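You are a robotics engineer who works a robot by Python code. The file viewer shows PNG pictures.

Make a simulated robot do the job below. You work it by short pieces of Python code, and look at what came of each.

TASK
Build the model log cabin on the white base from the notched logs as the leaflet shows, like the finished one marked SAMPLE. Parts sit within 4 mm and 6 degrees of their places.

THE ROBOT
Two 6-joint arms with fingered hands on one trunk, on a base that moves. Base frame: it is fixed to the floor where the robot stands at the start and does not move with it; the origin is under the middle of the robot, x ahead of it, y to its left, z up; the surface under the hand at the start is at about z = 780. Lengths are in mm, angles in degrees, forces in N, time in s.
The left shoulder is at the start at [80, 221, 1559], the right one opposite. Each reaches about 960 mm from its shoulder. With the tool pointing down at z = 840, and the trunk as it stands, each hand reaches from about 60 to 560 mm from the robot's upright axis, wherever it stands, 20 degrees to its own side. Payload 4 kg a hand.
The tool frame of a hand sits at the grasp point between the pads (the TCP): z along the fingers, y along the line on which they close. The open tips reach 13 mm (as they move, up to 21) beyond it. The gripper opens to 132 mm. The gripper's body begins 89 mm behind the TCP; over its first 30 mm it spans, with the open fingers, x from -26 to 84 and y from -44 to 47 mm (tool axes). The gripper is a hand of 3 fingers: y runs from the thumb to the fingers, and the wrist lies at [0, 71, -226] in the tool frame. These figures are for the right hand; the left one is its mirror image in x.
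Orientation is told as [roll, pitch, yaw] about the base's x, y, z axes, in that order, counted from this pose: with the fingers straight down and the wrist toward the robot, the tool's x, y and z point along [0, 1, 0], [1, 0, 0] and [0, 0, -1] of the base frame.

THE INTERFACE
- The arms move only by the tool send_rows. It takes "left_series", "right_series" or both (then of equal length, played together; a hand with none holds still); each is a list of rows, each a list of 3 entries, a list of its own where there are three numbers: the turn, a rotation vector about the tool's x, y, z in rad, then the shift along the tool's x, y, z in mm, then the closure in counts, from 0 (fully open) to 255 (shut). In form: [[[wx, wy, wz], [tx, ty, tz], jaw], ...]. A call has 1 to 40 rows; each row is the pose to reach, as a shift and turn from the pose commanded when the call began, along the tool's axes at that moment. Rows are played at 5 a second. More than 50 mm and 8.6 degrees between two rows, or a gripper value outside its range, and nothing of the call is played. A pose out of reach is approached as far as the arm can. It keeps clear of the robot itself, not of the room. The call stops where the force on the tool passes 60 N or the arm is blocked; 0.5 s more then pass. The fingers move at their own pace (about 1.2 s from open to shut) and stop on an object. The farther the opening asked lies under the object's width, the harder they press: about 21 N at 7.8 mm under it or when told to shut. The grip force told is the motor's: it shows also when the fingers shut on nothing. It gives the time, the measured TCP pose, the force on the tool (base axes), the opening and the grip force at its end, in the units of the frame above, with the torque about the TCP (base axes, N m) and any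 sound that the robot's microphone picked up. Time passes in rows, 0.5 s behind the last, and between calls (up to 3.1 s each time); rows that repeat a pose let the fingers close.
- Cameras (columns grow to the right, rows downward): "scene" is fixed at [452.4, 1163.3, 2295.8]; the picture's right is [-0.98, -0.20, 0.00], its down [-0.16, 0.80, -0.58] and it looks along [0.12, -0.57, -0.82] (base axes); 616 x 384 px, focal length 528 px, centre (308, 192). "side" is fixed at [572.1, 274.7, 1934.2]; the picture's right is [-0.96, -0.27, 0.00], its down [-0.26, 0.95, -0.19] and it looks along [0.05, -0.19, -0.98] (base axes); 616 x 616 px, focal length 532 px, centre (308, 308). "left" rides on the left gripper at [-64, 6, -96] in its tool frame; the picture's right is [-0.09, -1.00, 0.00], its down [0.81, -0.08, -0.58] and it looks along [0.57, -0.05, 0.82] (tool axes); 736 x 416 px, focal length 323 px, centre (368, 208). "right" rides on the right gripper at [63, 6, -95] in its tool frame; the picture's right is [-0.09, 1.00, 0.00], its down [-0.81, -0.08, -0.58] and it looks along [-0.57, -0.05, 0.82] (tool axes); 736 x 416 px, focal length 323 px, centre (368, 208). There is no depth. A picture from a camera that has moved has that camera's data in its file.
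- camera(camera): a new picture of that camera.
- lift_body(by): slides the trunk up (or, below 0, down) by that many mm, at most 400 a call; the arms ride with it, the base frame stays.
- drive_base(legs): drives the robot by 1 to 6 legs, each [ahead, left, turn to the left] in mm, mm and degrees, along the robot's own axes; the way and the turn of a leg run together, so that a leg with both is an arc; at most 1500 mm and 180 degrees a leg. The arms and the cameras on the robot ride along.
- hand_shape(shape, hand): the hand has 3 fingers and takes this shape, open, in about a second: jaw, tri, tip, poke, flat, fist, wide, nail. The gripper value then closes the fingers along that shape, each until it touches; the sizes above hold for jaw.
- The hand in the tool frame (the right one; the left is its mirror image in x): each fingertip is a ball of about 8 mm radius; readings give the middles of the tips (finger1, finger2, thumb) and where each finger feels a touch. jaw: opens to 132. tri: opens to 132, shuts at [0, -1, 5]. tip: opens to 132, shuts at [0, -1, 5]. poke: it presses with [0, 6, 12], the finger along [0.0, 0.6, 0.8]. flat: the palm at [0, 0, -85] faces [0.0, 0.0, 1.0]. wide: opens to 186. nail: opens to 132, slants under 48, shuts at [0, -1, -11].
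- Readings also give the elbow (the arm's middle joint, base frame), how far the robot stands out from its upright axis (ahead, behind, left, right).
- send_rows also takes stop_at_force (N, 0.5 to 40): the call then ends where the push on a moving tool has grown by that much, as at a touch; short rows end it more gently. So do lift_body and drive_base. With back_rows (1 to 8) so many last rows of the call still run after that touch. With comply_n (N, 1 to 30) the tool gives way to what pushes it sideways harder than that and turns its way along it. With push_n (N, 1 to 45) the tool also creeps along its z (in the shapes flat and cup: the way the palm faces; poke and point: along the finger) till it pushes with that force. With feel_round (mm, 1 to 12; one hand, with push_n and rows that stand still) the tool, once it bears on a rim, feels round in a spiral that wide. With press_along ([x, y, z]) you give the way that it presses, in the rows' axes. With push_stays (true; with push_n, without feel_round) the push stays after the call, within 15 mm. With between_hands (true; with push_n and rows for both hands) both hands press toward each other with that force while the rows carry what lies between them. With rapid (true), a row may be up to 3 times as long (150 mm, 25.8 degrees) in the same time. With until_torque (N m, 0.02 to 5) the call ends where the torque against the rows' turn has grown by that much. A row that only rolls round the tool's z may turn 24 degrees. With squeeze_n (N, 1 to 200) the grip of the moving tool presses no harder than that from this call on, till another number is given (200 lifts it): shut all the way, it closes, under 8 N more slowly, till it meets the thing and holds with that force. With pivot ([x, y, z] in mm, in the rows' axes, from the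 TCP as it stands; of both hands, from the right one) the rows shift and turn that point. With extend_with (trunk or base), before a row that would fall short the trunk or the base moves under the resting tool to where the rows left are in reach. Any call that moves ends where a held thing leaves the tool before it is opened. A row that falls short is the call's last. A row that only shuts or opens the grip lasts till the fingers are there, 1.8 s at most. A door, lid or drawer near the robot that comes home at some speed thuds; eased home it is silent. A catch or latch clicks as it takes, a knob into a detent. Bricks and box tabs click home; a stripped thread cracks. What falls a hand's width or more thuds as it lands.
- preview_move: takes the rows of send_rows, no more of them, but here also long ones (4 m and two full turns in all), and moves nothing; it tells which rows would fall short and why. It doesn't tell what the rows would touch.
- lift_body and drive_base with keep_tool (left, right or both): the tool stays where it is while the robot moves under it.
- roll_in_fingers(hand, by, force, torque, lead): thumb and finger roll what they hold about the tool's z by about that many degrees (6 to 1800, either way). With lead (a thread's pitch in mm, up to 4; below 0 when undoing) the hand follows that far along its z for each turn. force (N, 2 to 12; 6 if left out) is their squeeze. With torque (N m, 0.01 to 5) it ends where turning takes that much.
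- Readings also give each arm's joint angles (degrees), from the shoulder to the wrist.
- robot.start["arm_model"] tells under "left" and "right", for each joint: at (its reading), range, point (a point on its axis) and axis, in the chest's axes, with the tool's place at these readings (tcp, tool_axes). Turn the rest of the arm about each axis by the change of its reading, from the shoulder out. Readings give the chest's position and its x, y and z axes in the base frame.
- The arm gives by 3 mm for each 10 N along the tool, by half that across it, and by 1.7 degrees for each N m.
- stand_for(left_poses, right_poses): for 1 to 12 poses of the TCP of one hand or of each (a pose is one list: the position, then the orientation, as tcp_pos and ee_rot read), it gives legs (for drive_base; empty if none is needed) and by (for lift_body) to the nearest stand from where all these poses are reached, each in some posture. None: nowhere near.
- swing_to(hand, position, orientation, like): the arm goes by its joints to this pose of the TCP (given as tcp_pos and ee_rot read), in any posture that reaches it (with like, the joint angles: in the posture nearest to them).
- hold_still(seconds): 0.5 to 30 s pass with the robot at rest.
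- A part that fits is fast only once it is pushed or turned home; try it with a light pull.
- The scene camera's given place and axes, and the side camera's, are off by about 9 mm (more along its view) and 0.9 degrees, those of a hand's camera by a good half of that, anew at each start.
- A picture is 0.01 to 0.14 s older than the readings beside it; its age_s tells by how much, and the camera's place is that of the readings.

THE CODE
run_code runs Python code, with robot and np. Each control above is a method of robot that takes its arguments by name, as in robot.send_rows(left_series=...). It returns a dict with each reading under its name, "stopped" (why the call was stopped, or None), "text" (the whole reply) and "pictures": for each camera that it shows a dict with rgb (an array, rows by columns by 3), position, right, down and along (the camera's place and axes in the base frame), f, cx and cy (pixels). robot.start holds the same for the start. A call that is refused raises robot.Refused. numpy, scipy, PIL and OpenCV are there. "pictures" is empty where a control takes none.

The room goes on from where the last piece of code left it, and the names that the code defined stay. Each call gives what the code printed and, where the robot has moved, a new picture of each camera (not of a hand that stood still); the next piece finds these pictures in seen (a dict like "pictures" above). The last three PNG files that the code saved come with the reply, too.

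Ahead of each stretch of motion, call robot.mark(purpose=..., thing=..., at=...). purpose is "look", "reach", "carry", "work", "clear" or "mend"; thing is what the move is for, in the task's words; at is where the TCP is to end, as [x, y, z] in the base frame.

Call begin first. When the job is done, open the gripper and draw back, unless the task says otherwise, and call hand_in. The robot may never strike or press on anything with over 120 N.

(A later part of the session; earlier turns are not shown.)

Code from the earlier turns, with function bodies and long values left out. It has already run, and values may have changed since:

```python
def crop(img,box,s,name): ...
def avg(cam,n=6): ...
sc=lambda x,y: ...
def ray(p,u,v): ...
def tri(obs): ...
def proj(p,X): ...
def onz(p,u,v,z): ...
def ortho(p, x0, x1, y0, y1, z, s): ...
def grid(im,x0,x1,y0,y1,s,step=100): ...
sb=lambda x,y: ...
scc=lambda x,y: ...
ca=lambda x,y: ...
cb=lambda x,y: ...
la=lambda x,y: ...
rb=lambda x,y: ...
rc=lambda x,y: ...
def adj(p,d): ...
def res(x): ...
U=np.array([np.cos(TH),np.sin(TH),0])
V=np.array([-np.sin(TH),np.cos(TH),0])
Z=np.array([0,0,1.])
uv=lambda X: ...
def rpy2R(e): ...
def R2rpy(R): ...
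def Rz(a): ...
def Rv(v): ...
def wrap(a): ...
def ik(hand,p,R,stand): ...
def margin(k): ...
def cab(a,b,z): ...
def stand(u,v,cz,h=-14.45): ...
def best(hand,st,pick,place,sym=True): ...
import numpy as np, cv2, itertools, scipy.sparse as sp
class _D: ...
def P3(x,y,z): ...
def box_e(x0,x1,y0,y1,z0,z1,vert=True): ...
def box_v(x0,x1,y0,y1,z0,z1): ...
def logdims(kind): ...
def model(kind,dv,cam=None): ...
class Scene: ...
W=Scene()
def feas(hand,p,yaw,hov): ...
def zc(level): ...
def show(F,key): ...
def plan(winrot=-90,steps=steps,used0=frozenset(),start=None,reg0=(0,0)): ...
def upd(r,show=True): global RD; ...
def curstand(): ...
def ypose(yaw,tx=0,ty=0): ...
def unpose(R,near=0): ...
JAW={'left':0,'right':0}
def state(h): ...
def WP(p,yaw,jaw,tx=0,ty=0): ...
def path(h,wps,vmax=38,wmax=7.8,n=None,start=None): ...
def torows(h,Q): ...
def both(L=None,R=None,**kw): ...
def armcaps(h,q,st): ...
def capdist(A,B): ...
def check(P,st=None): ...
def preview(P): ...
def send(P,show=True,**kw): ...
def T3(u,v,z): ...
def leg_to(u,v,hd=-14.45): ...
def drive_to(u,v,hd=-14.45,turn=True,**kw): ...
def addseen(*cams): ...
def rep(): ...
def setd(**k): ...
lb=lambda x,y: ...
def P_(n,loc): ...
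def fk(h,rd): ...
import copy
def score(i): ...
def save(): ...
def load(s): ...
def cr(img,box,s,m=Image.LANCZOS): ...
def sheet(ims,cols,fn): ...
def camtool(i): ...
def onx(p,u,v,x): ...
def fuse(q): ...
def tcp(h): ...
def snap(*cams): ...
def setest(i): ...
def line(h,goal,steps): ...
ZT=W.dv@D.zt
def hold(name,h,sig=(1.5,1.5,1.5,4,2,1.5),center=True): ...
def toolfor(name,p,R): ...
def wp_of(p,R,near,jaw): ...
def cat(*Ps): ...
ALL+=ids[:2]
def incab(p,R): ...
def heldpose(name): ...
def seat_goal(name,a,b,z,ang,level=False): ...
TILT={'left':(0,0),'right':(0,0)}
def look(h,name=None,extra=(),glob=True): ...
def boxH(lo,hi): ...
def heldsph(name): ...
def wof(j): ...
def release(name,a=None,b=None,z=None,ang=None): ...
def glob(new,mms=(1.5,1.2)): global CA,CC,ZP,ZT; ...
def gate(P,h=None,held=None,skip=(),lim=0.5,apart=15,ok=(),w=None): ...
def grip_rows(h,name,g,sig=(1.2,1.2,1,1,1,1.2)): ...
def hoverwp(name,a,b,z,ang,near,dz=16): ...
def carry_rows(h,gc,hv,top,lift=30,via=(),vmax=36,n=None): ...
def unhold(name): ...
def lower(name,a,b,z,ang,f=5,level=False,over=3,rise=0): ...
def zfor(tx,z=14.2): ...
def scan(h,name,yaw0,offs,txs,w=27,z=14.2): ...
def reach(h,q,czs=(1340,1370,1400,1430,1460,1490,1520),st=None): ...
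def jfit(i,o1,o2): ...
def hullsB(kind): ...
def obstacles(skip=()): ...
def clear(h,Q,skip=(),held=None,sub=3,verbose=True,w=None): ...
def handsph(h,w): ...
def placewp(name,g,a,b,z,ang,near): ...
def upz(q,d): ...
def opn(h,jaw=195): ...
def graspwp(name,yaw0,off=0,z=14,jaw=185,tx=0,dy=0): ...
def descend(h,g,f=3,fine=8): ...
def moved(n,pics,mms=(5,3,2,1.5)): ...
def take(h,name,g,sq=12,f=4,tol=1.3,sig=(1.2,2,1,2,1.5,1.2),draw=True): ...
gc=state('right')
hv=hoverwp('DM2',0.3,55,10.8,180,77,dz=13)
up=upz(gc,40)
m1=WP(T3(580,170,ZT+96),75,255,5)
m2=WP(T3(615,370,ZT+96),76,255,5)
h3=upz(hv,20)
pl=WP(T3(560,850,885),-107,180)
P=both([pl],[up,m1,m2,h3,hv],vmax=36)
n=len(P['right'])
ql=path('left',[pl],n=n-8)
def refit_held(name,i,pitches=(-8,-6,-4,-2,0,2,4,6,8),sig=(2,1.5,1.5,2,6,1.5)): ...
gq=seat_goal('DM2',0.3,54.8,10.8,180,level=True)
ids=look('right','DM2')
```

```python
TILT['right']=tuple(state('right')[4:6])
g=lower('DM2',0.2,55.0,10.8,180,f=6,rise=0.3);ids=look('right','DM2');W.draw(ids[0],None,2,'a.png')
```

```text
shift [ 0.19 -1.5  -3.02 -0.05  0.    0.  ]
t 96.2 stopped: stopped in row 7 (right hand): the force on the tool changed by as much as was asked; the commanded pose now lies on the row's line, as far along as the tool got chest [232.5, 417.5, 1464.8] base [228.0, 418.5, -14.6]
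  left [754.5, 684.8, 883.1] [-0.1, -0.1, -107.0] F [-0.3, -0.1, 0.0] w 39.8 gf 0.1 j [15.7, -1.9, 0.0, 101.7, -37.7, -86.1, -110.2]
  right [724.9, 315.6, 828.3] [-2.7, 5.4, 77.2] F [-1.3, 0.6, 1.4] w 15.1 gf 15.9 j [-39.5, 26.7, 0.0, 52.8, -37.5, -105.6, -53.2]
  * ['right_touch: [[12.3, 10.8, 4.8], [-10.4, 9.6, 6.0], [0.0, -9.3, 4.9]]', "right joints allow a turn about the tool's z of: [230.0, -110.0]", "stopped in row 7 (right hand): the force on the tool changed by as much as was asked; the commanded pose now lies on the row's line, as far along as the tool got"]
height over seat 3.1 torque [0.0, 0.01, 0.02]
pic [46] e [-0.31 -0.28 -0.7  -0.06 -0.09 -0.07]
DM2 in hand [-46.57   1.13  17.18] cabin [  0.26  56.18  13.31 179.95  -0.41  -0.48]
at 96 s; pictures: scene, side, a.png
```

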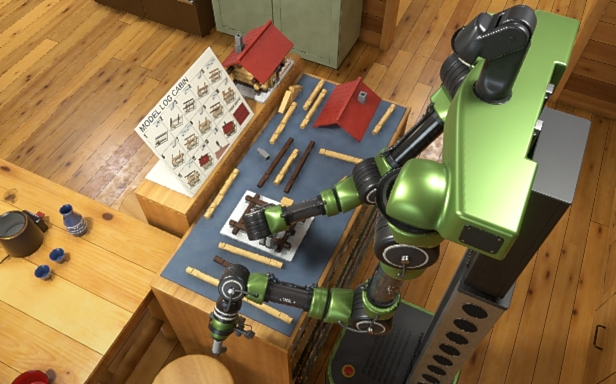

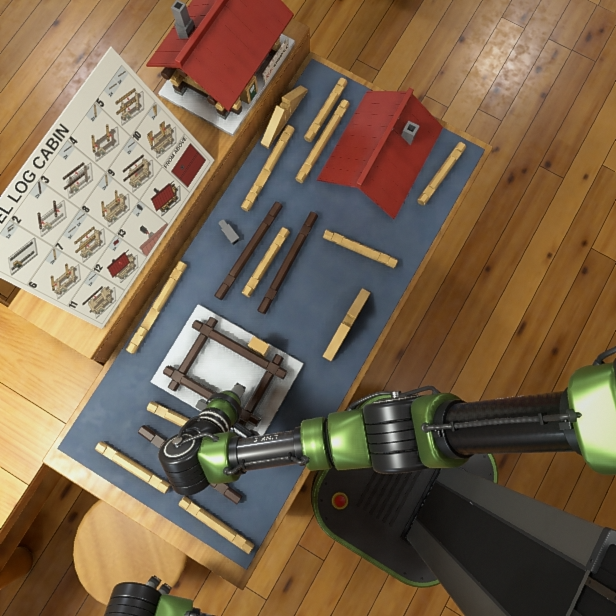

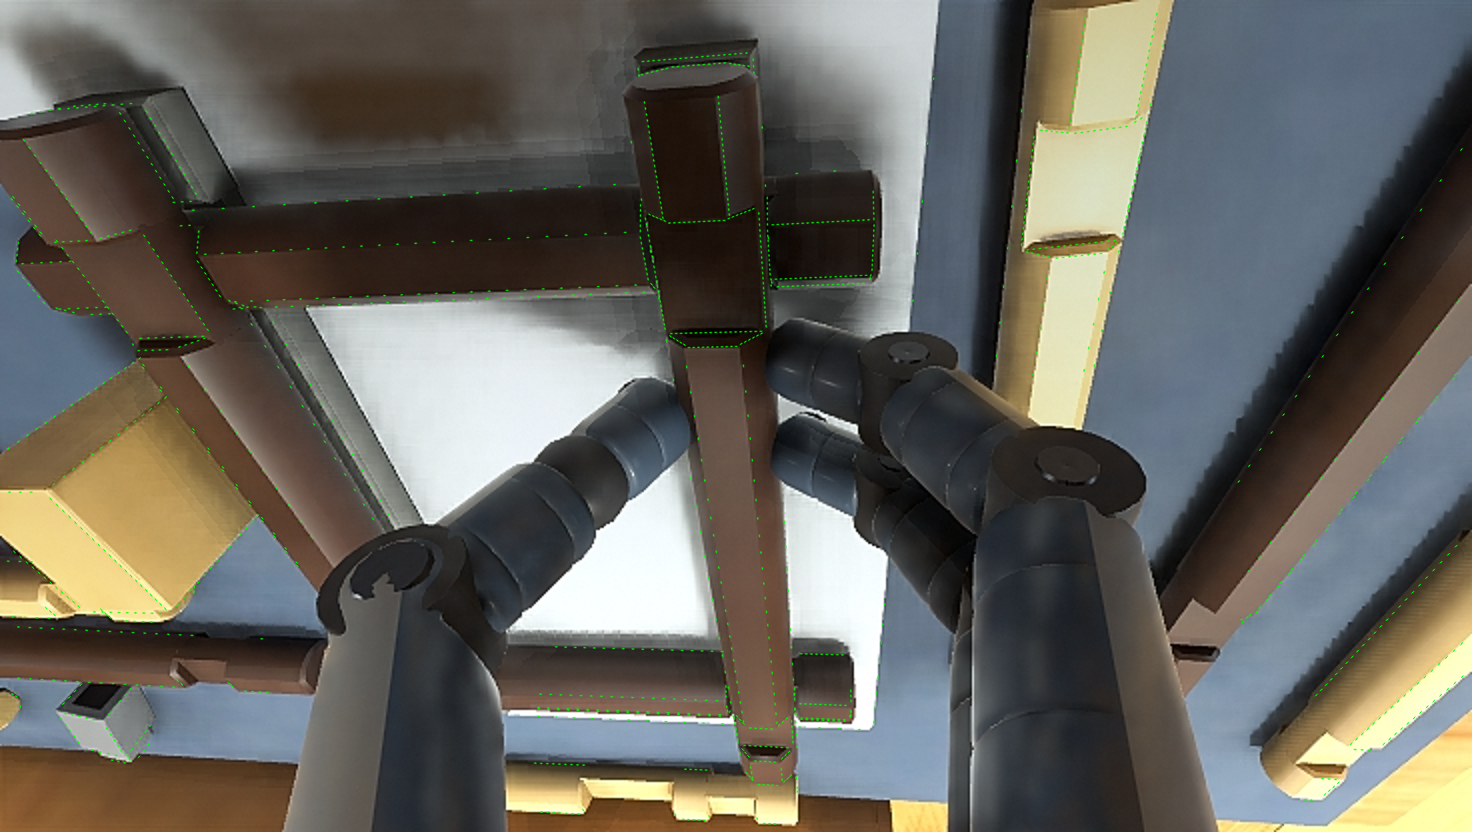

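```python
s=state('right');r=send({'right':np.tile(s,(6,1))},push_n=5,comply_n=1);ids=look('right','DM2');W.draw(ids[0],(230,0,520,416),3.5,'a.png');print(state('right')-s)
```

```text
t 97.5 stopped: None chest [232.4, 417.2, 1464.9] base [228.0, 418.5, -14.6]
  left [754.4, 684.7, 883.2] [-0.1, -0.1, -107.0] F [1.2, 0.1, 0.6] w 39.8 gf 0.1 j [15.8, -1.9, 0.0, 101.6, -37.7, -86.0, -110.1]
  right [724.7, 315.4, 827.8] [-2.9, 5.5, 77.2] F [0.1, -0.7, 2.7] w 16.5 gf 16.1 j [-39.5, 26.5, 0.0, 52.8, -37.5, -105.5, -53.0]
  * ['left_mean force: [-0.07, 0.04, -0.13]', 'right_mean force: [-1.2, 0.19, 3.36]', 'right_touch: [[12.1, 10.9, 4.6], [-11.1, 10.3, 5.6], [0.0, -8.7, 5.1]]', "right joints allow a turn about the tool's z of: [230.0, -110.0]"]
pic [47] e [-0.49 -0.55 -0.45 -0.05 -0.08 -0.11]
DM2 in hand [-46.74   1.46  16.95] cabin [ 5.2000e-01  5.6230e+01  1.3020e+01  1.7985e+02 -4.2000e-01 -9.0000e-02]
[ 0.02196396 -0.28039291 -0.58393838 -0.0587961  -0.03498248 -0.11031681
  0.        ]
at 98 s; pictures: scene, side, a.png
```

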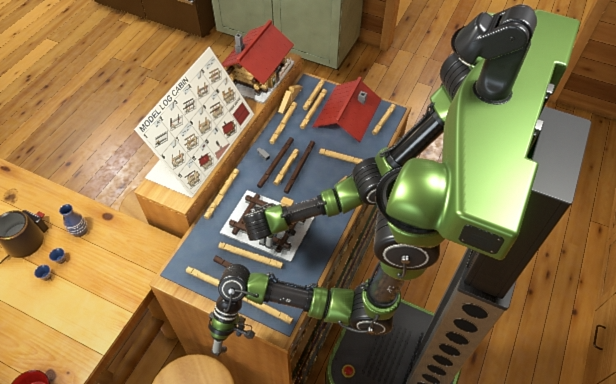

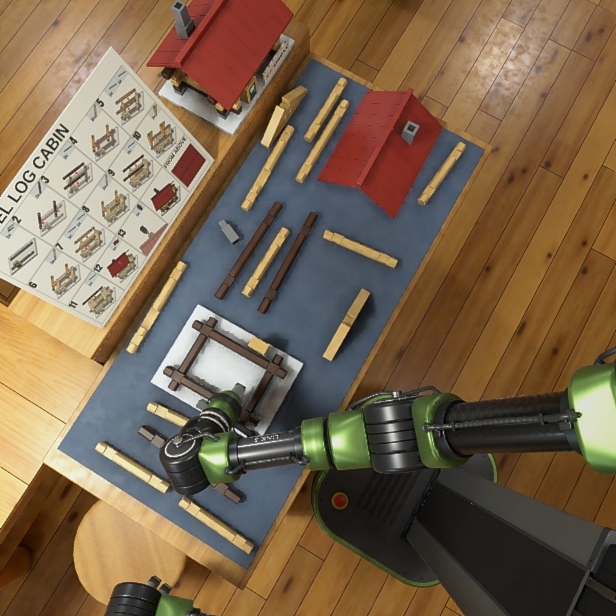

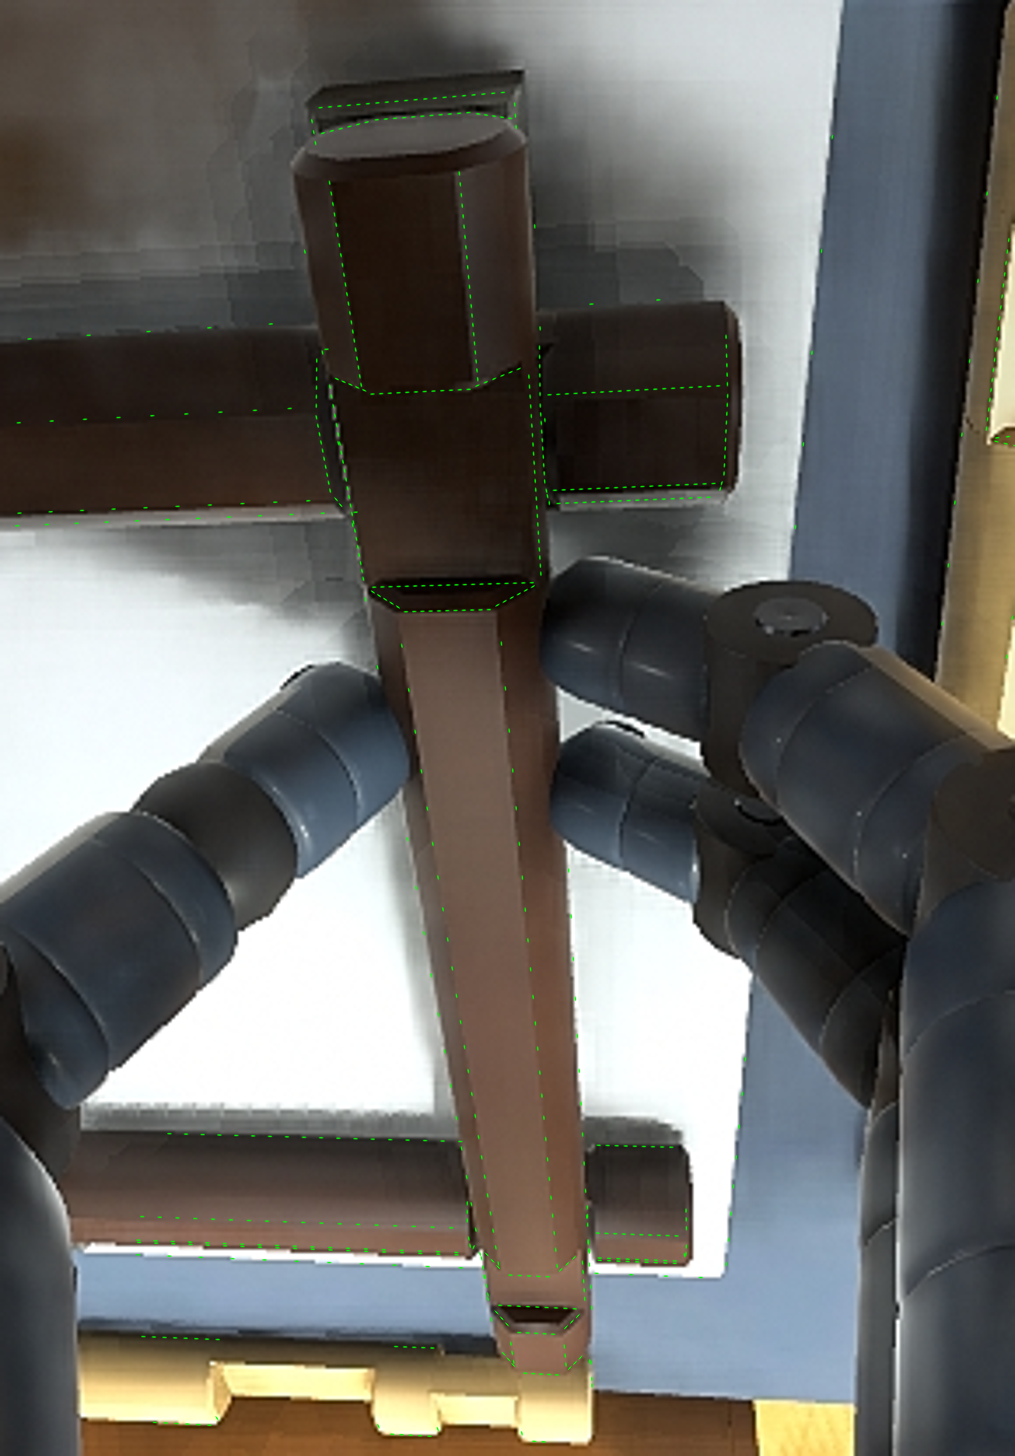

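```python
prev=incab(*heldpose('DM2'));release('DM2',z=12);W.inst[-1]['sig']=(2,2,2,1.5,1.5,1)
robot.mark(purpose='clear',thing='second dark medium log',at=state('right')[:3].tolist())
r=send({'right':opn('right',198)[None]});ids=snap('right')
for n in('DS1','DS2'):I=W.inst[W.world[n]];W.add(n,'S',I['p'],I['R'],mode='free',sig=(1,1,.3,.01,.01,.6))
W.pics[ids[0]]['world']=dict(W.world)
W.fit(ids,mms=(2.5,2,1.5,1.2),cams=False,dims=False,free=[W.world[n] for n in('DM2','DS1','DS2')]);setest(ids[0])
np.set_printoptions(suppress=True,linewidth=200)
for n in('DM2','DS1','DS2','DM1'):print(n,incab(*W.pose(W.world[n])))
sheet([cr(W.pics[i]['rgb'],(240,0,500,416),3.2) for i in(ids[0]-1,ids[0])],2,'a.png')
```

```text
t 99.1 stopped: None chest [232.8, 417.2, 1464.9] base [228.0, 418.5, -14.6]
  left [754.5, 684.7, 883.1] [-0.1, -0.1, -107.0] F [-1.0, 0.4, 0.4] w 39.8 gf 0.0 j [15.8, -1.9, 0.0, 101.7, -37.7, -86.1, -110.2]
  right [724.9, 315.9, 828.1] [-2.8, 5.5, 77.2] F [-0.1, 0.3, -0.4] w 30.1 gf 0.0 j [-39.6, 26.6, 0.0, 52.8, -37.4, -105.7, -53.1]
  * ['left_mean force: [-0.02, 0.08, 0.0]', 'right_mean force: [-0.21, -0.12, 0.4]', "right joints allow a turn about the tool's z of: [50.0, -110.0]"]
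DM2 [  0.18  55.69  12.42 179.87  -0.54  -0.45]
DS1 [80.71 -0.82  1.54 89.74 -0.    0.  ]
DS2 [-80.78  -0.69   1.36  89.99   0.    -0.  ]
DM1 [ -0.63 -55.67  10.78  -0.12   0.     0.  ]
at 99 s; pictures: scene, right, side, a.png
```

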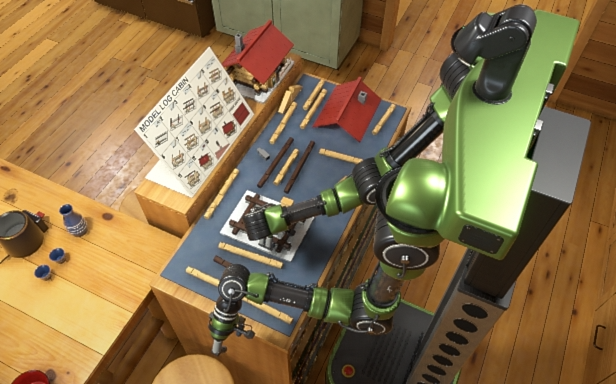

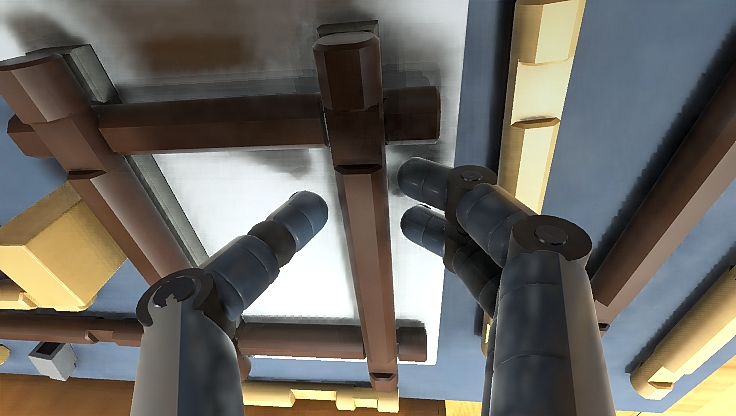

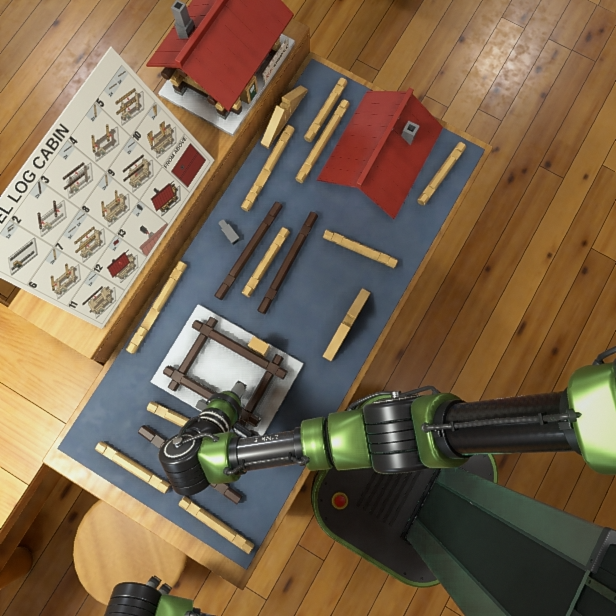

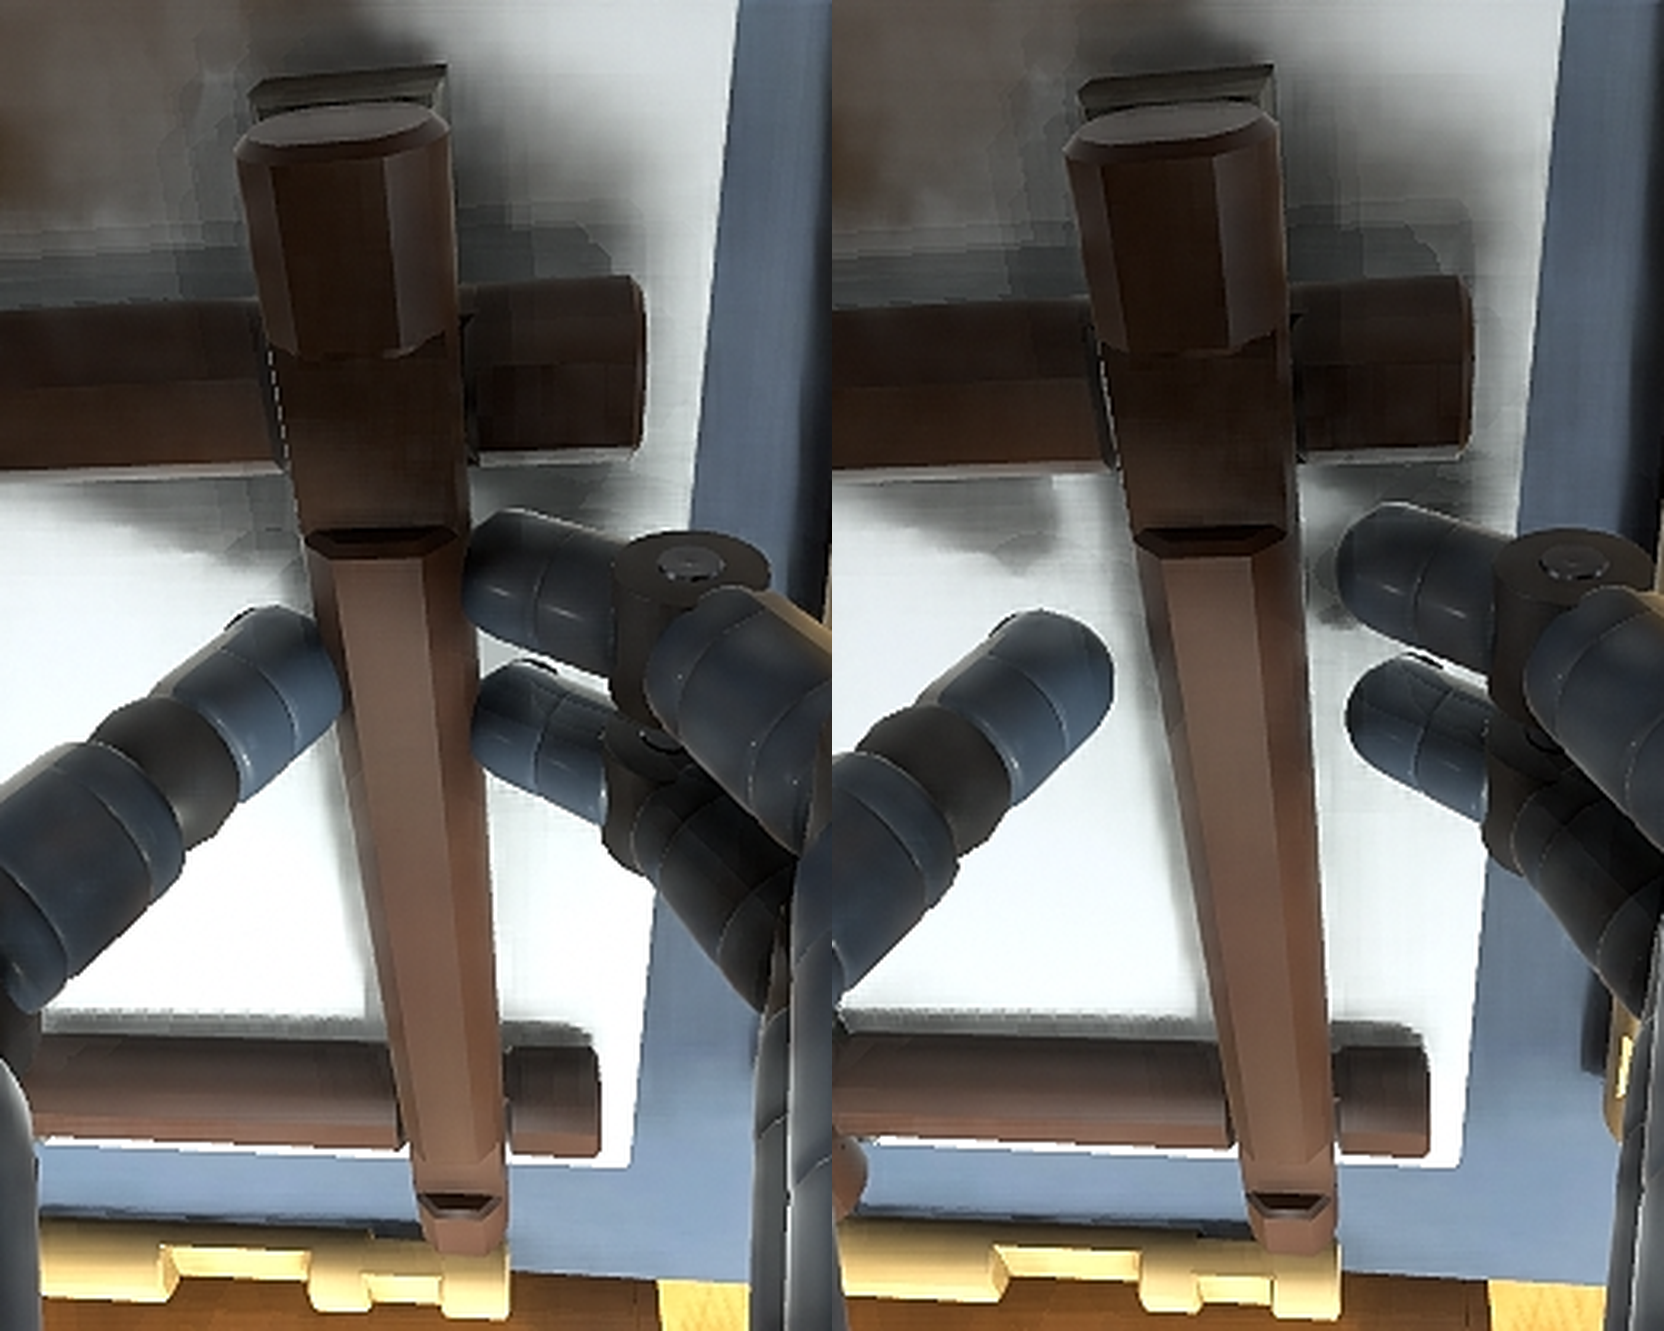

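```python
p16=W.pic(16);f16=lambda x,y:(736-(230+x/5),416-(60+y/5))
W.fit([11,9],mms=(1,),cams=False,dims=False,free=[]) if False else None
p11=W.pic(11);f11=lambda x,y:(736-x/2.4,416-y/2.4)
cL=tri([(p16,f16(130,722)),(W.pic(0),(140+745/8,1080/8))]);cR=tri([(p16,f16(1325,608)),(W.pic(0),(140+1238/8,330/8))]);print(uv(cL),uv(cR),np.linalg.norm(cL-cR))
ax=(cR-cL);ax[2]=0;ax/=np.linalg.norm(ax);bx=np.cross(Z,ax);o=(cL+cR)/2+95*bx
def onplane(p,uv_,n,pt):oo,d=ray(p,*uv_);return oo+d*((pt-oo)@n)/(d@n)
sc_=lambda X:np.array([(X-o)@ax,(X-o)@bx,X[2]-o[2]]).round(1)
for q in[(360,625),(343,540),(328,450),(308,362),(1118,380),(1110,465)]:print(sc_(onplane(p16,f16(*q),bx,o-85*bx)))
print('door top',sc_(onplane(p16,f16(462,452),bx,o-91*bx)),sc_(onplane(p16,f16(492,665),bx,o-91*bx)))
print('eave',[sc_(onplane(p16,f16(*q),bx,o-98.3*bx)) for q in((27,322),(1405,210))])
print('ends from 11',[sc_(onplane(p11,f11(*q),ax,o-a*ax)) for q,a in(((1528,537),125),((1385,568),125),((1600,765),125),((1390,637),110),((1593,838),110),((1380,667),110),((1568,872),110))])
```

```text
[916.9  -6.1 871.1] [ 916.7 -263.6  871.8] 257.4628115961202
[-78.8 -85.   12.8]
[-78.9 -85.   33.3]
[-78.5 -85.   53.4]
[-79.1 -85.   71.7]
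[ 79.3 -85.   53.8]
[ 79.9 -85.   34.8]
door top [-52.5 -91.   53.4] [-52.3 -91.    3.7]
eave [array([-123.3,  -98.3,   88.8]), array([124.4, -98.3,  89.2])]
ends from 11 [array([-125. ,   -1. ,  135.8]), array([-125. ,   54.1,   84.2]), array([-125. ,  -54.6,   82.5]), array([-110. ,   54.9,   42.5]), array([-110. ,  -54.2,   43.2]), array([-110. ,   54.4,   24.2]), array([-110. ,  -53.4,   23. ])]
at 99 s; pictures: none, as the robot has not moved
```

```python
ALL.append(ids[0]);ALL+= [43,44]
W.dsig.update(nd=1,h=.6,pt=1.5,sh=1.5,gw=1,r=.5)
for i in ALL:W.match(i,1.2)
W.solve(ALL,it=3);print(W.dims());CC,CA=W.get('BASE');ZT=CC[2];ZP=ZT+10;setest(ids[0])
for n in('DS1','DS2','DM1','DM2'):print(n,incab(*W.pose(W.world[n])))
print({c:v.round(2).tolist() for c,v in W.cam.items()})
```

```text
{'one': 1.0, 'r': 10.1, 'h': 9.4, 'fw': 5.1, 'gw': 9.1, 'nd': 4.4, 'nw': 11.3, 'sS': 55.1, 'sL': 80.2, 'LS': 84.4, 'LM': 109.5, 'LL': 124.5, 'w0': 7.8, 'w1': 52.9, 'wd': 1.0, 'pa': 130.0, 'pb': 94.8, 'pt': 10.7, 'sl': 109.6, 'sw': 9.3, 'sh': 10.1, 'sf': 4.5, 'snw': 11.7, 'd0': -54.2, 'd1': -16.4, 'db0': -68.4, 'db1': -90.2, 'dz': 52.2, 'gl': 85.3, 'gt': 10.3, 'ge': 8.9, 'gh': 60.2, 'gn': 11.9, 'gf': 45.6, 'Rl': 126.2, 'Rw': 98.0, 'Re': 4.9, 'Rh': 71.0, 'Rr': 5.3, 'Rt': 86.3, 'Rrl': 124.6, 'ka': -45.6, 'kb': 40.2, 'kw': 13.3, 'kz': 78.2, 'kh': 7.2, 'cw': 9.6, 'cl': 40.0, 'cp': 6.9, 'cq': 17.3, 'zt': 789.1}
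DS1 [80.57 -0.8   1.57 89.77 -0.    0.  ]
DS2 [-80.84  -0.69   1.24  89.98  -0.    -0.  ]
DM1 [ -0.58 -55.65  10.79  -0.15   0.     0.  ]
DM2 [  0.26  55.61  12.09 179.87  -0.54  -0.36]
{'side': [-0.59, -1.94, 16.53, -0.54, -0.16, -0.37], 'scene': [2.18, -10.68, 6.08, 0.4, 0.49, 0.12], 'left': [-0.97, 0.95, 7.31, 0.29, 0.22, -0.01], 'right': [1.32, -5.36, -14.6, -0.13, 0.28, 0.33]}
at 99 s; pictures: none, as the robot has not moved
```

```python
setd(h=(9.45,.1),pt=(10.5,.4),sh=(10,.3));W.solve(ALL,it=2);setest(ids[0])
def zs(k): return 1.3+10*k
pw,aw=W.get('LW1');print(uv(pw),aw+14.45)
def rakewp(yaw,tx,ty,w,u_,v_=385,hz=9.5):
    R=ypose(yaw,tx,ty);return WP(T3(u_,v_,ZT+hz)-R@[0,-(w/2+8),4.3],yaw,255*(1-w/132),tx,ty)
st=curstand();out=[]
for yaw in(76,86,96,106):
  for tx in(-10,-20,-30):
    for ty in(-10,-20,-30):
      for w in(45,70):
        q=rakewp(yaw,tx,ty,w,898.5);ms=[margin(ik('right',q[:3],ypose(*q[3:6]),st[:3]+(cz,))) for cz in(1340,1365,1390,1415)]
        if max(ms)<3:continue
        c=clear('right',q,verbose=False);q2=rakewp(yaw,tx,ty,w,863);c2=clear('right',q2,skip=('LW1',),verbose=False);c.pop('table');t2=c2.pop('table')
        out.append((min(min(c.values()),min(c2.values())),yaw,tx,ty,w,np.round(ms).tolist(),[(n,round(float(d),1)) for n,d in list(c.items())[:3]],[(n,round(float(d),1)) for n,d in list(c2.items())[:2]],round(t2,1)))
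for o in sorted(out,key=lambda x:-x[0])[:14]:print(o[1:])
```

```text
[876.5 387.6 789.1] 92.13345676032951
(96, -20, -20, 70, [10.0, 4.0, -3.0, -10.0], [('LW1', 3.4), ('shelf', 3.9), ('leaflet', 21.1)], [('BASE', 25.1), ('DM2', 34.8)], np.float64(0.9))
(106, -20, -30, 70, [25.0, 18.0, 11.0, 4.0], [('LW1', 3.4), ('shelf', 4.1), ('leaflet', 25.5)], [('BASE', 16.7), ('DM2', 29.2)], np.float64(1.0))
(106, -10, -30, 70, [28.0, 21.0, 14.0, 6.0], [('LW1', 3.3), ('shelf', 4.1), ('DM1', 22.9)], [('BASE', 4.2), ('DM2', 18.3)], np.float64(0.9))
(106, -20, -30, 45, [22.0, 15.0, 8.0, 1.0], [('shelf', 2.5), ('LW1', 3.5), ('leaflet', 23.6)], [('BASE', 18.4), ('DS1', 31.9)], np.float64(1.0))
(86, -20, -20, 70, [7.0, 1.0, -6.0, -12.0], [('LW1', 2.4), ('shelf', 4.1), ('leaflet', 24.7)], [('BASE', 35.5), ('shelf', 39.6)], np.float64(0.9))
(106, -30, -30, 70, [19.0, 12.0, 6.0, -2.0], [('shelf', 2.2), ('LW1', 3.4), ('leaflet', 24.6)], [('BASE', 30.7), ('shelf', 37.7)], np.float64(1.0))
(96, -20, -30, 70, [24.0, 17.0, 10.0, 3.0], [('LW1', 2.0), ('shelf', 4.1), ('DM1', 26.3)], [('BASE', 24.3), ('DM1', 26.5)], np.float64(1.0))
(86, -30, -20, 70, [8.0, 2.0, -4.0, -11.0], [('LW1', 1.9), ('shelf', 4.1), ('leaflet', 20.0)], [('shelf', 39.6), ('BASE', 45.1)], np.float64(1.0))
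(96, -30, -20, 70, [7.0, 1.0, -6.0, -12.0], [('shelf', 1.7), ('LW1', 3.4), ('leaflet', 20.0)], [('BASE', 37.2), ('shelf', 37.2)], np.float64(1.0))
(86, -30, -20, 45, [7.0, 1.0, -6.0, -13.0], [('LW1', 1.4), ('shelf', 2.2), ('leaflet', 18.8)], [('shelf', 37.7), ('BASE', 40.0)], np.float64(1.0))
(96, -30, -30, 45, [19.0, 13.0, 6.0, -2.0], [('LW1', 1.4), ('shelf', 4.1), ('leaflet', 30.7)], [('DM1', 31.0), ('DS1', 32.1)], np.float64(1.0))
(96, -30, -30, 70, [22.0, 15.0, 8.0, 1.0], [('LW1', 1.3), ('shelf', 4.1), ('leaflet', 31.3)], [('DM1', 32.5), ('BASE', 36.2)], np.float64(1.0))
(106, -10, -20, 70, [15.0, 8.0, 2.0, -6.0], [('shelf', 1.2), ('LW1', 3.6), ('leaflet', 17.7)], [('BASE', 5.0), ('DM2', 20.0)], np.float64(0.9))
(96, -20, -20, 45, [8.0, 2.0, -5.0, -12.0], [('LW1', 0.8), ('shelf', 2.1), ('leaflet', 19.8)], [('BASE', 26.2), ('shelf', 37.6)], np.float64(0.9))
at 99 s; pictures: none, as the robot has not moved
```

```python
RK=(103,-18,-28,70);q=rakewp(*RK,898.5,384);clear('right',q);reach('right',q,czs=(1380,1395,1410))
DZ=70;hr=upz(q,30+DZ);s=state('right');up=upz(s,42);up[:3]+=-14*V
g3=graspwp('LS2',-107,0,14.2,180);hl=upz(g3,28+DZ)
QR=path('right',[up,(up+hr)/2+[0,0,12,0,0,0,0],hr]);n=len(QR);QL=path('left',[hl]);QL=np.vstack([np.tile(state('left'),(n-len(QL),1)),QL])
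P={'left':QL,'right':QR};gate(P,apart=30);clear('right',[hr,upz(hr,-DZ)]);clear('left',[hl,upz(hl,-DZ)])
robot.mark(purpose='reach',thing='window log next to the shelf',at=upz(hr,-DZ)[:3].tolist())
r=send(P,show=False);r=upd(robot.lift_body(by=-DZ));ids=look('right')+look('left',extra=('side',));glob(ids);W.draw(ids[0],None,2.2,'a.png');W.draw(ids[1],None,2,'b.png');print(r['right_fingertips'])
for n in('DS1','DS2','DM1','DM2'):print(n,incab(*W.pose(W.world[n])))
```

```text
clear [('table', 0.9, 0.0), ('LW1', 3.3, 0.0), ('shelf', 4.1, 0.0), ('leaflet', 25.4, 0.0), ('DM1', 32.1, 0.0)]
1380:12(0.96,-56,-83) 1395:8(0.97,-53,-81) 1410:4(0.99,-49,-79)
rows 10 arms apart 96 {'left': (np.float64(10.2), 9, 5, [-9.0, -7.0, 110.0, 41.0, -105.0, 93.0]), 'right': (np.float64(2.6), 1, 9, [13.0, 38.0, 47.0, -20.0, -59.0, -84.0])}
clear []
clear [('DM2', 5.7, 0.0), ('DS2', 16.1, 0.0), ('BASE', 20.7, 0.0), ('leaflet', 29.4, 9.0), ('shelf', 35.6, 9.0)]
clear [('shelf', 4.1, 0.7), ('leaflet', 14.9, 0.7), ('LW1', 18.8, 1.0), ('table', 30.9, 1.0)]
clear [('LS2', 20.9, 1.0), ('DL1', 27.4, 1.0), ('table', 29.3, 1.0)]
t 103.1 stopped: None chest [233.0, 416.0, 1396.8] base [228.0, 418.5, -14.6]
  left [689.0, 541.0, 831.1] [-0.1, 0.0, -107.0] F [-0.3, 0.0, 0.4] w 39.8 gf 0.2 j [-9.5, -7.4, 0.0, 110.1, -41.1, -104.1, -92.8]
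  right [957.0, 183.6, 842.0] [-27.6, -18.0, 102.9] F [-0.7, 0.0, -0.1] w 68.6 gf 0.0 j [-13.2, 38.5, 0.0, 45.7, -20.8, -58.0, -83.5]
pic [49] e [ 0.44  0.51 -0.03 -0.   -0.    0.  ]
pic [50, 51] e [ 0.12 -0.15  0.5  -0.01 -0.01  0.01]
[[11.8, 42.4, 4.7], [-12.0, 42.3, 5.2], [-0.3, -43.8, 4.8]]
DS1 [80.78 -0.86  1.53 89.79 -0.    0.  ]
DS2 [-80.46  -0.87   1.03  90.06   0.    -0.  ]
DM1 [ -0.58 -55.59  10.98  -0.19   0.     0.  ]
DM2 [  0.46  55.38  11.84 179.87  -0.45  -0.21]
at 103 s; pictures: scene, right, left, side, a.png, b.png
```

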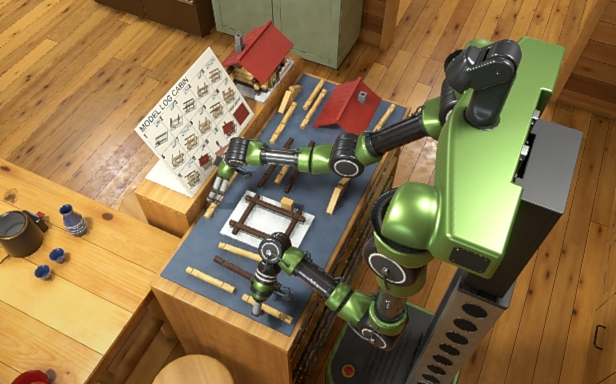

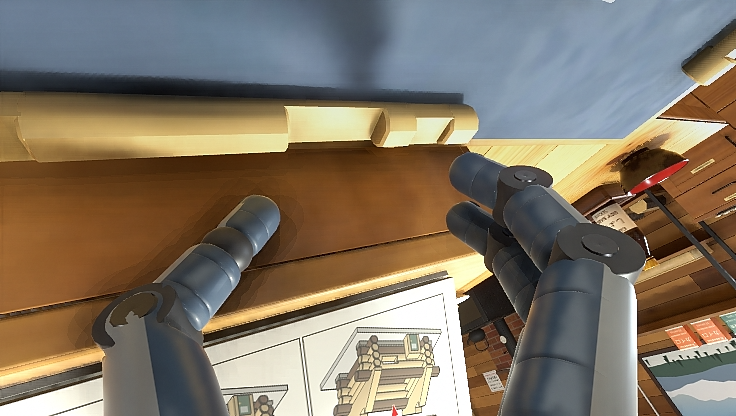

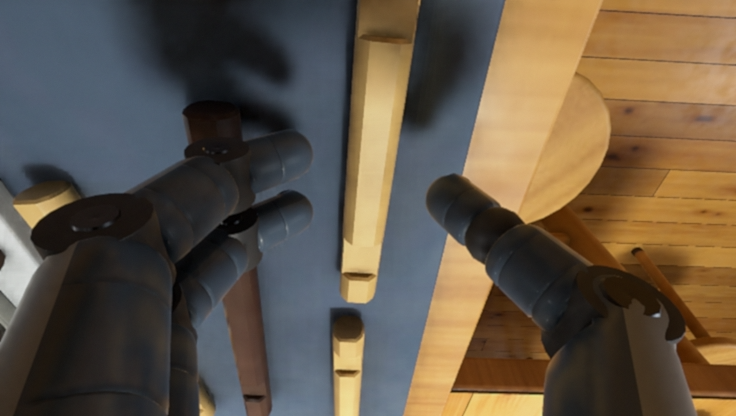

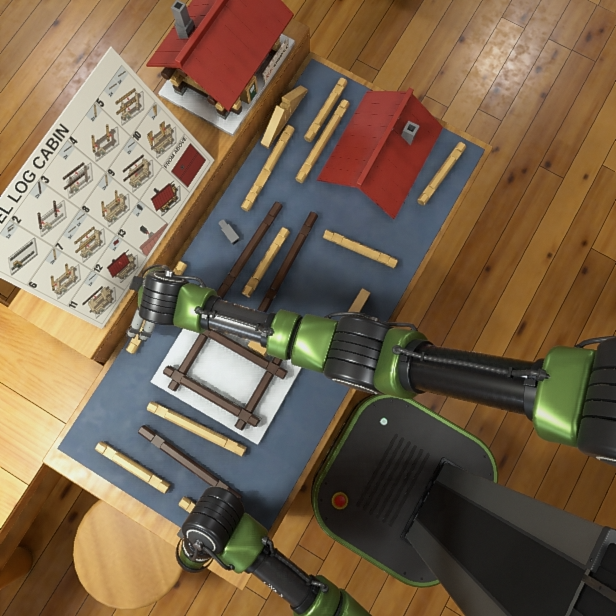

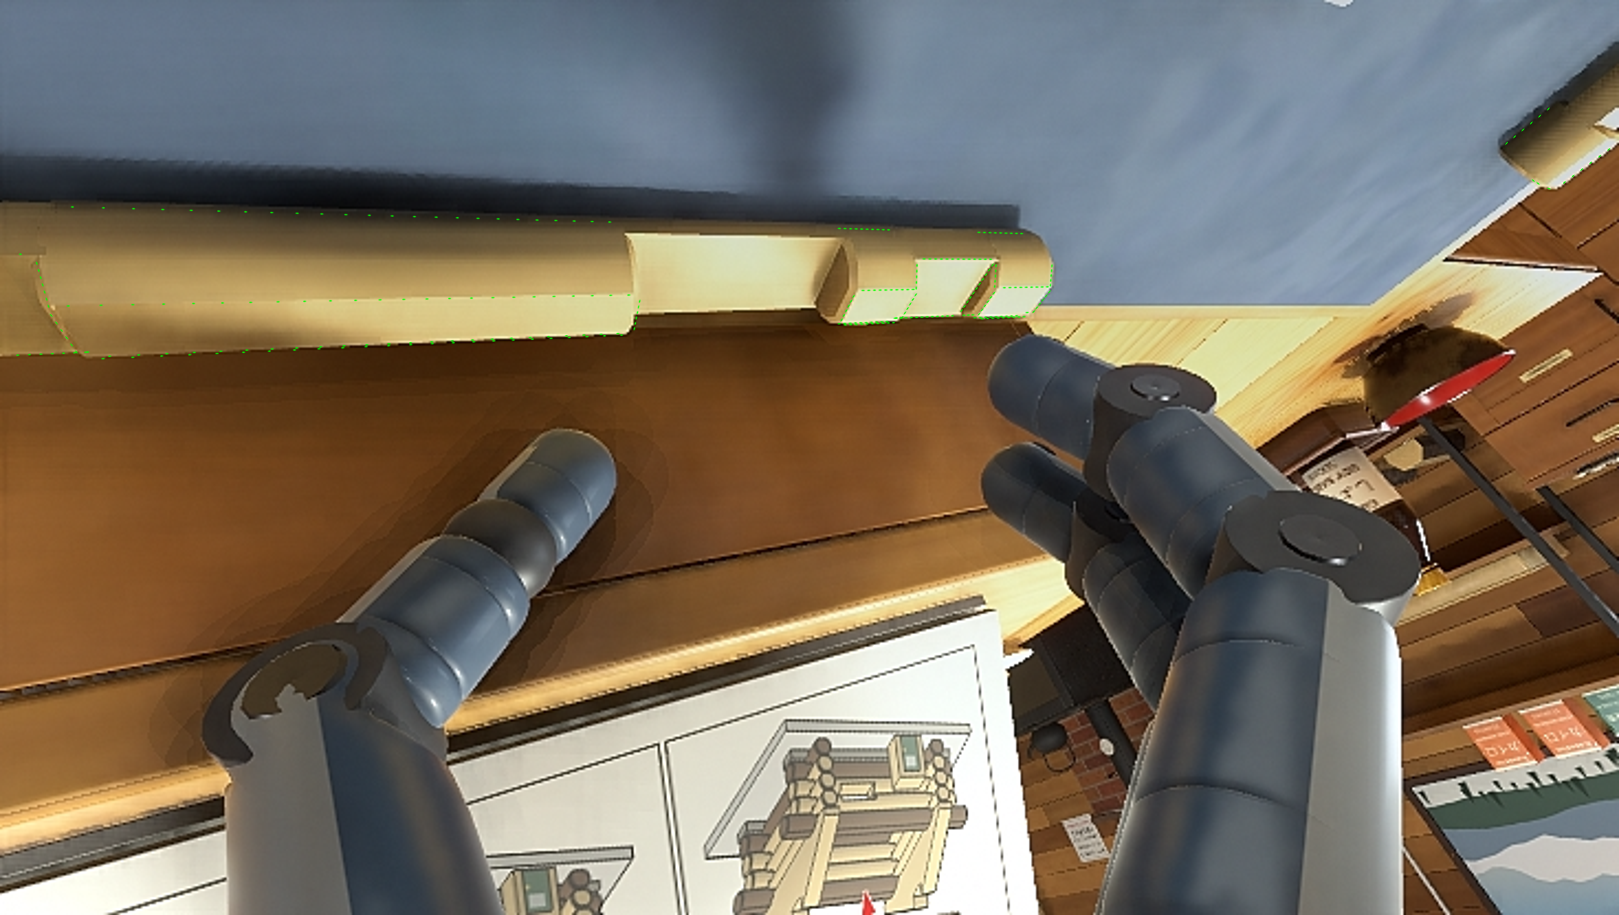

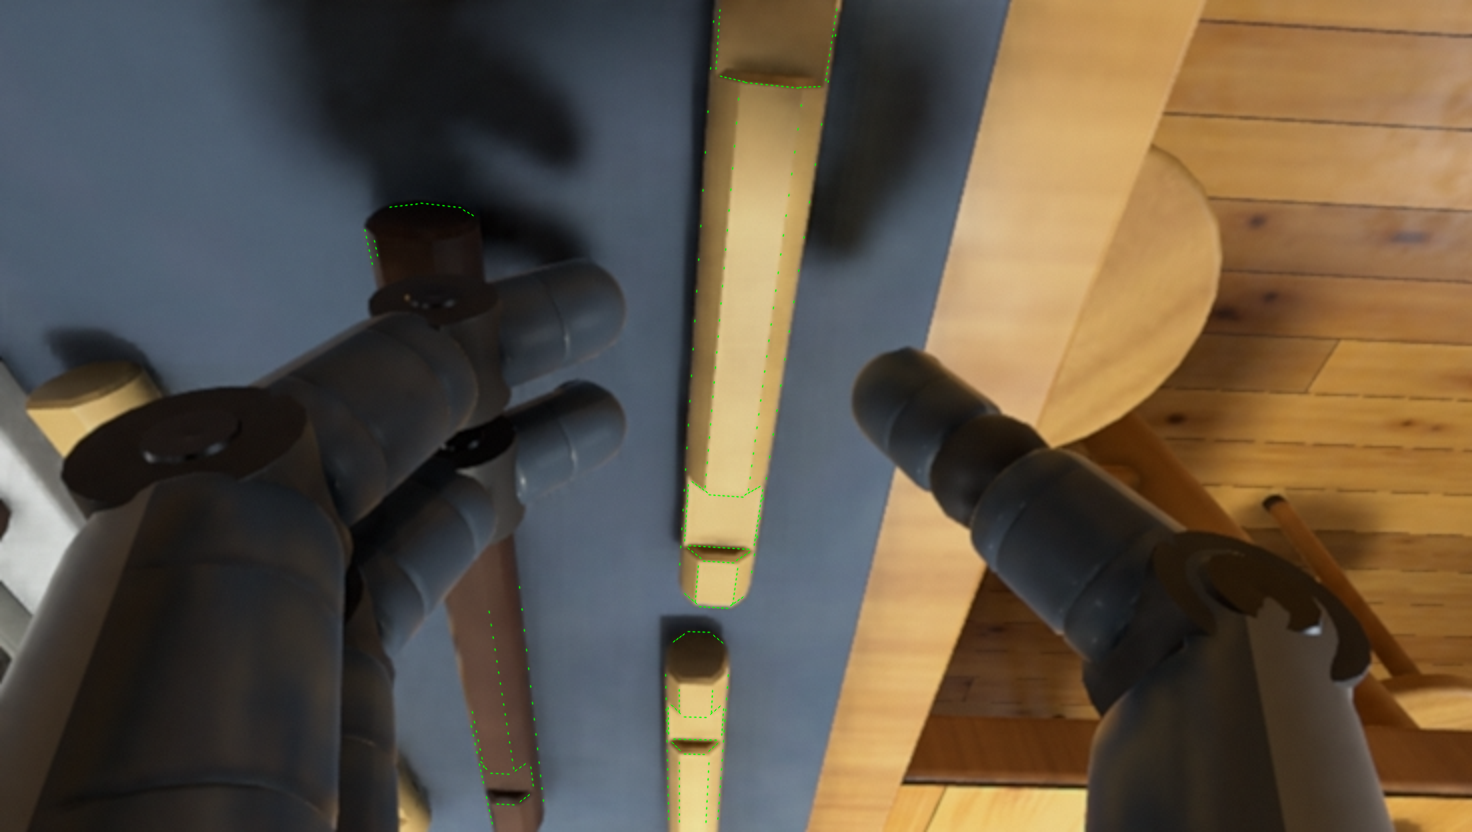

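```python
p_=W.pic(ids[0]);print([uv(onz(p_,a/2.2,b/2.2,ZT-1)) for a,b in((5,378),(720,327),(1025,320))])
pw,aw=W.get('LW1');ul=uv(pw+Rz(aw)@[-3,0,0]);print(ul)
q=rakewp(*RK,ul[0]+21.5,ul[1],hz=10);q[6]=JAW['right'];q2=rakewp(*RK,845+18.3,ul[1],hz=10);q2[6]=q[6]
Q=np.vstack([descend('right',q,fine=4),[q+(q2-q)*t for t in np.arange(1,9)/8]]);clear('right',Q,skip=('LW1',));check({'right':Q})
robot.mark(purpose='work',thing='window log next to the shelf',at=q2[:3].tolist())
r=send({'right':Q},stop_at_force=4);ids=snap('right','side')
I=W.inst[W.world['LW1']];W.add('LW1','W',I['p']-U*(ul[0]-845),I['R'])
for i in ids:W.pics[i]['world']=dict(W.world)
W.fit(ids,mms=(5,4,3,2,1.5),cams=False,dims=False,free=[W.world['LW1']]);setest(ids[0]);print(uv(W.get('LW1')[0]),W.get('LW1')[1]+14.45);W.draw(ids[0],None,2,'a.png')
```

```text
[array([910.2, 300.3, 788.1]), array([900.7, 425. , 788.1]), array([899.7, 527.1, 788.1])]
[876.6 384.6 789.1]
clear [('table', 1.5, 6.0), ('shelf', 3.2, 0.0), ('leaflet', 15.5, 0.0), ('BASE', 16.8, 14.0), ('DM2', 27.2, 14.0), ('DM1', 32.0, 12.0), ('DS1', 38.7, 14.0)]
rows 15 arms apart 171 {'right': (np.float64(8.1), 6, 2, [14.0, 31.0, 54.0, -21.0, -59.0, -83.0])}
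t 105.7 stopped: stopped in row 10 (right hand): the force on the tool changed by as much as was asked; the commanded pose now lies on the row's line, as far along as the tool got chest [232.9, 416.0, 1396.8] base [227.9, 418.5, -14.6]
  left [688.8, 540.9, 830.7] [-0.1, 0.0, -107.0] F [0.2, -0.5, -0.5] w 39.8 gf 0.0 j [-9.5, -7.4, 0.0, 110.0, -41.1, -104.0, -92.8]
  right [950.3, 188.7, 817.0] [-28.4, -17.9, 103.1] F [0.9, 0.4, 0.0] w 69.0 gf 0.2 j [-13.5, 38.1, 0.0, 41.8, -22.0, -53.4, -81.2]
  * ['right_touch: [-, -, [4.6, -48.6, 12.3]]', "right joints allow a turn about the tool's z of: [30.0, -50.0]", "stopped in row 10 (right hand): the force on the tool changed by as much as was asked; the commanded pose now lies on the row's line, as far along as the tool got"]
[842.8 393.1 789.1] 91.36868512673655
at 106 s; pictures: scene, right, side, a.png
```

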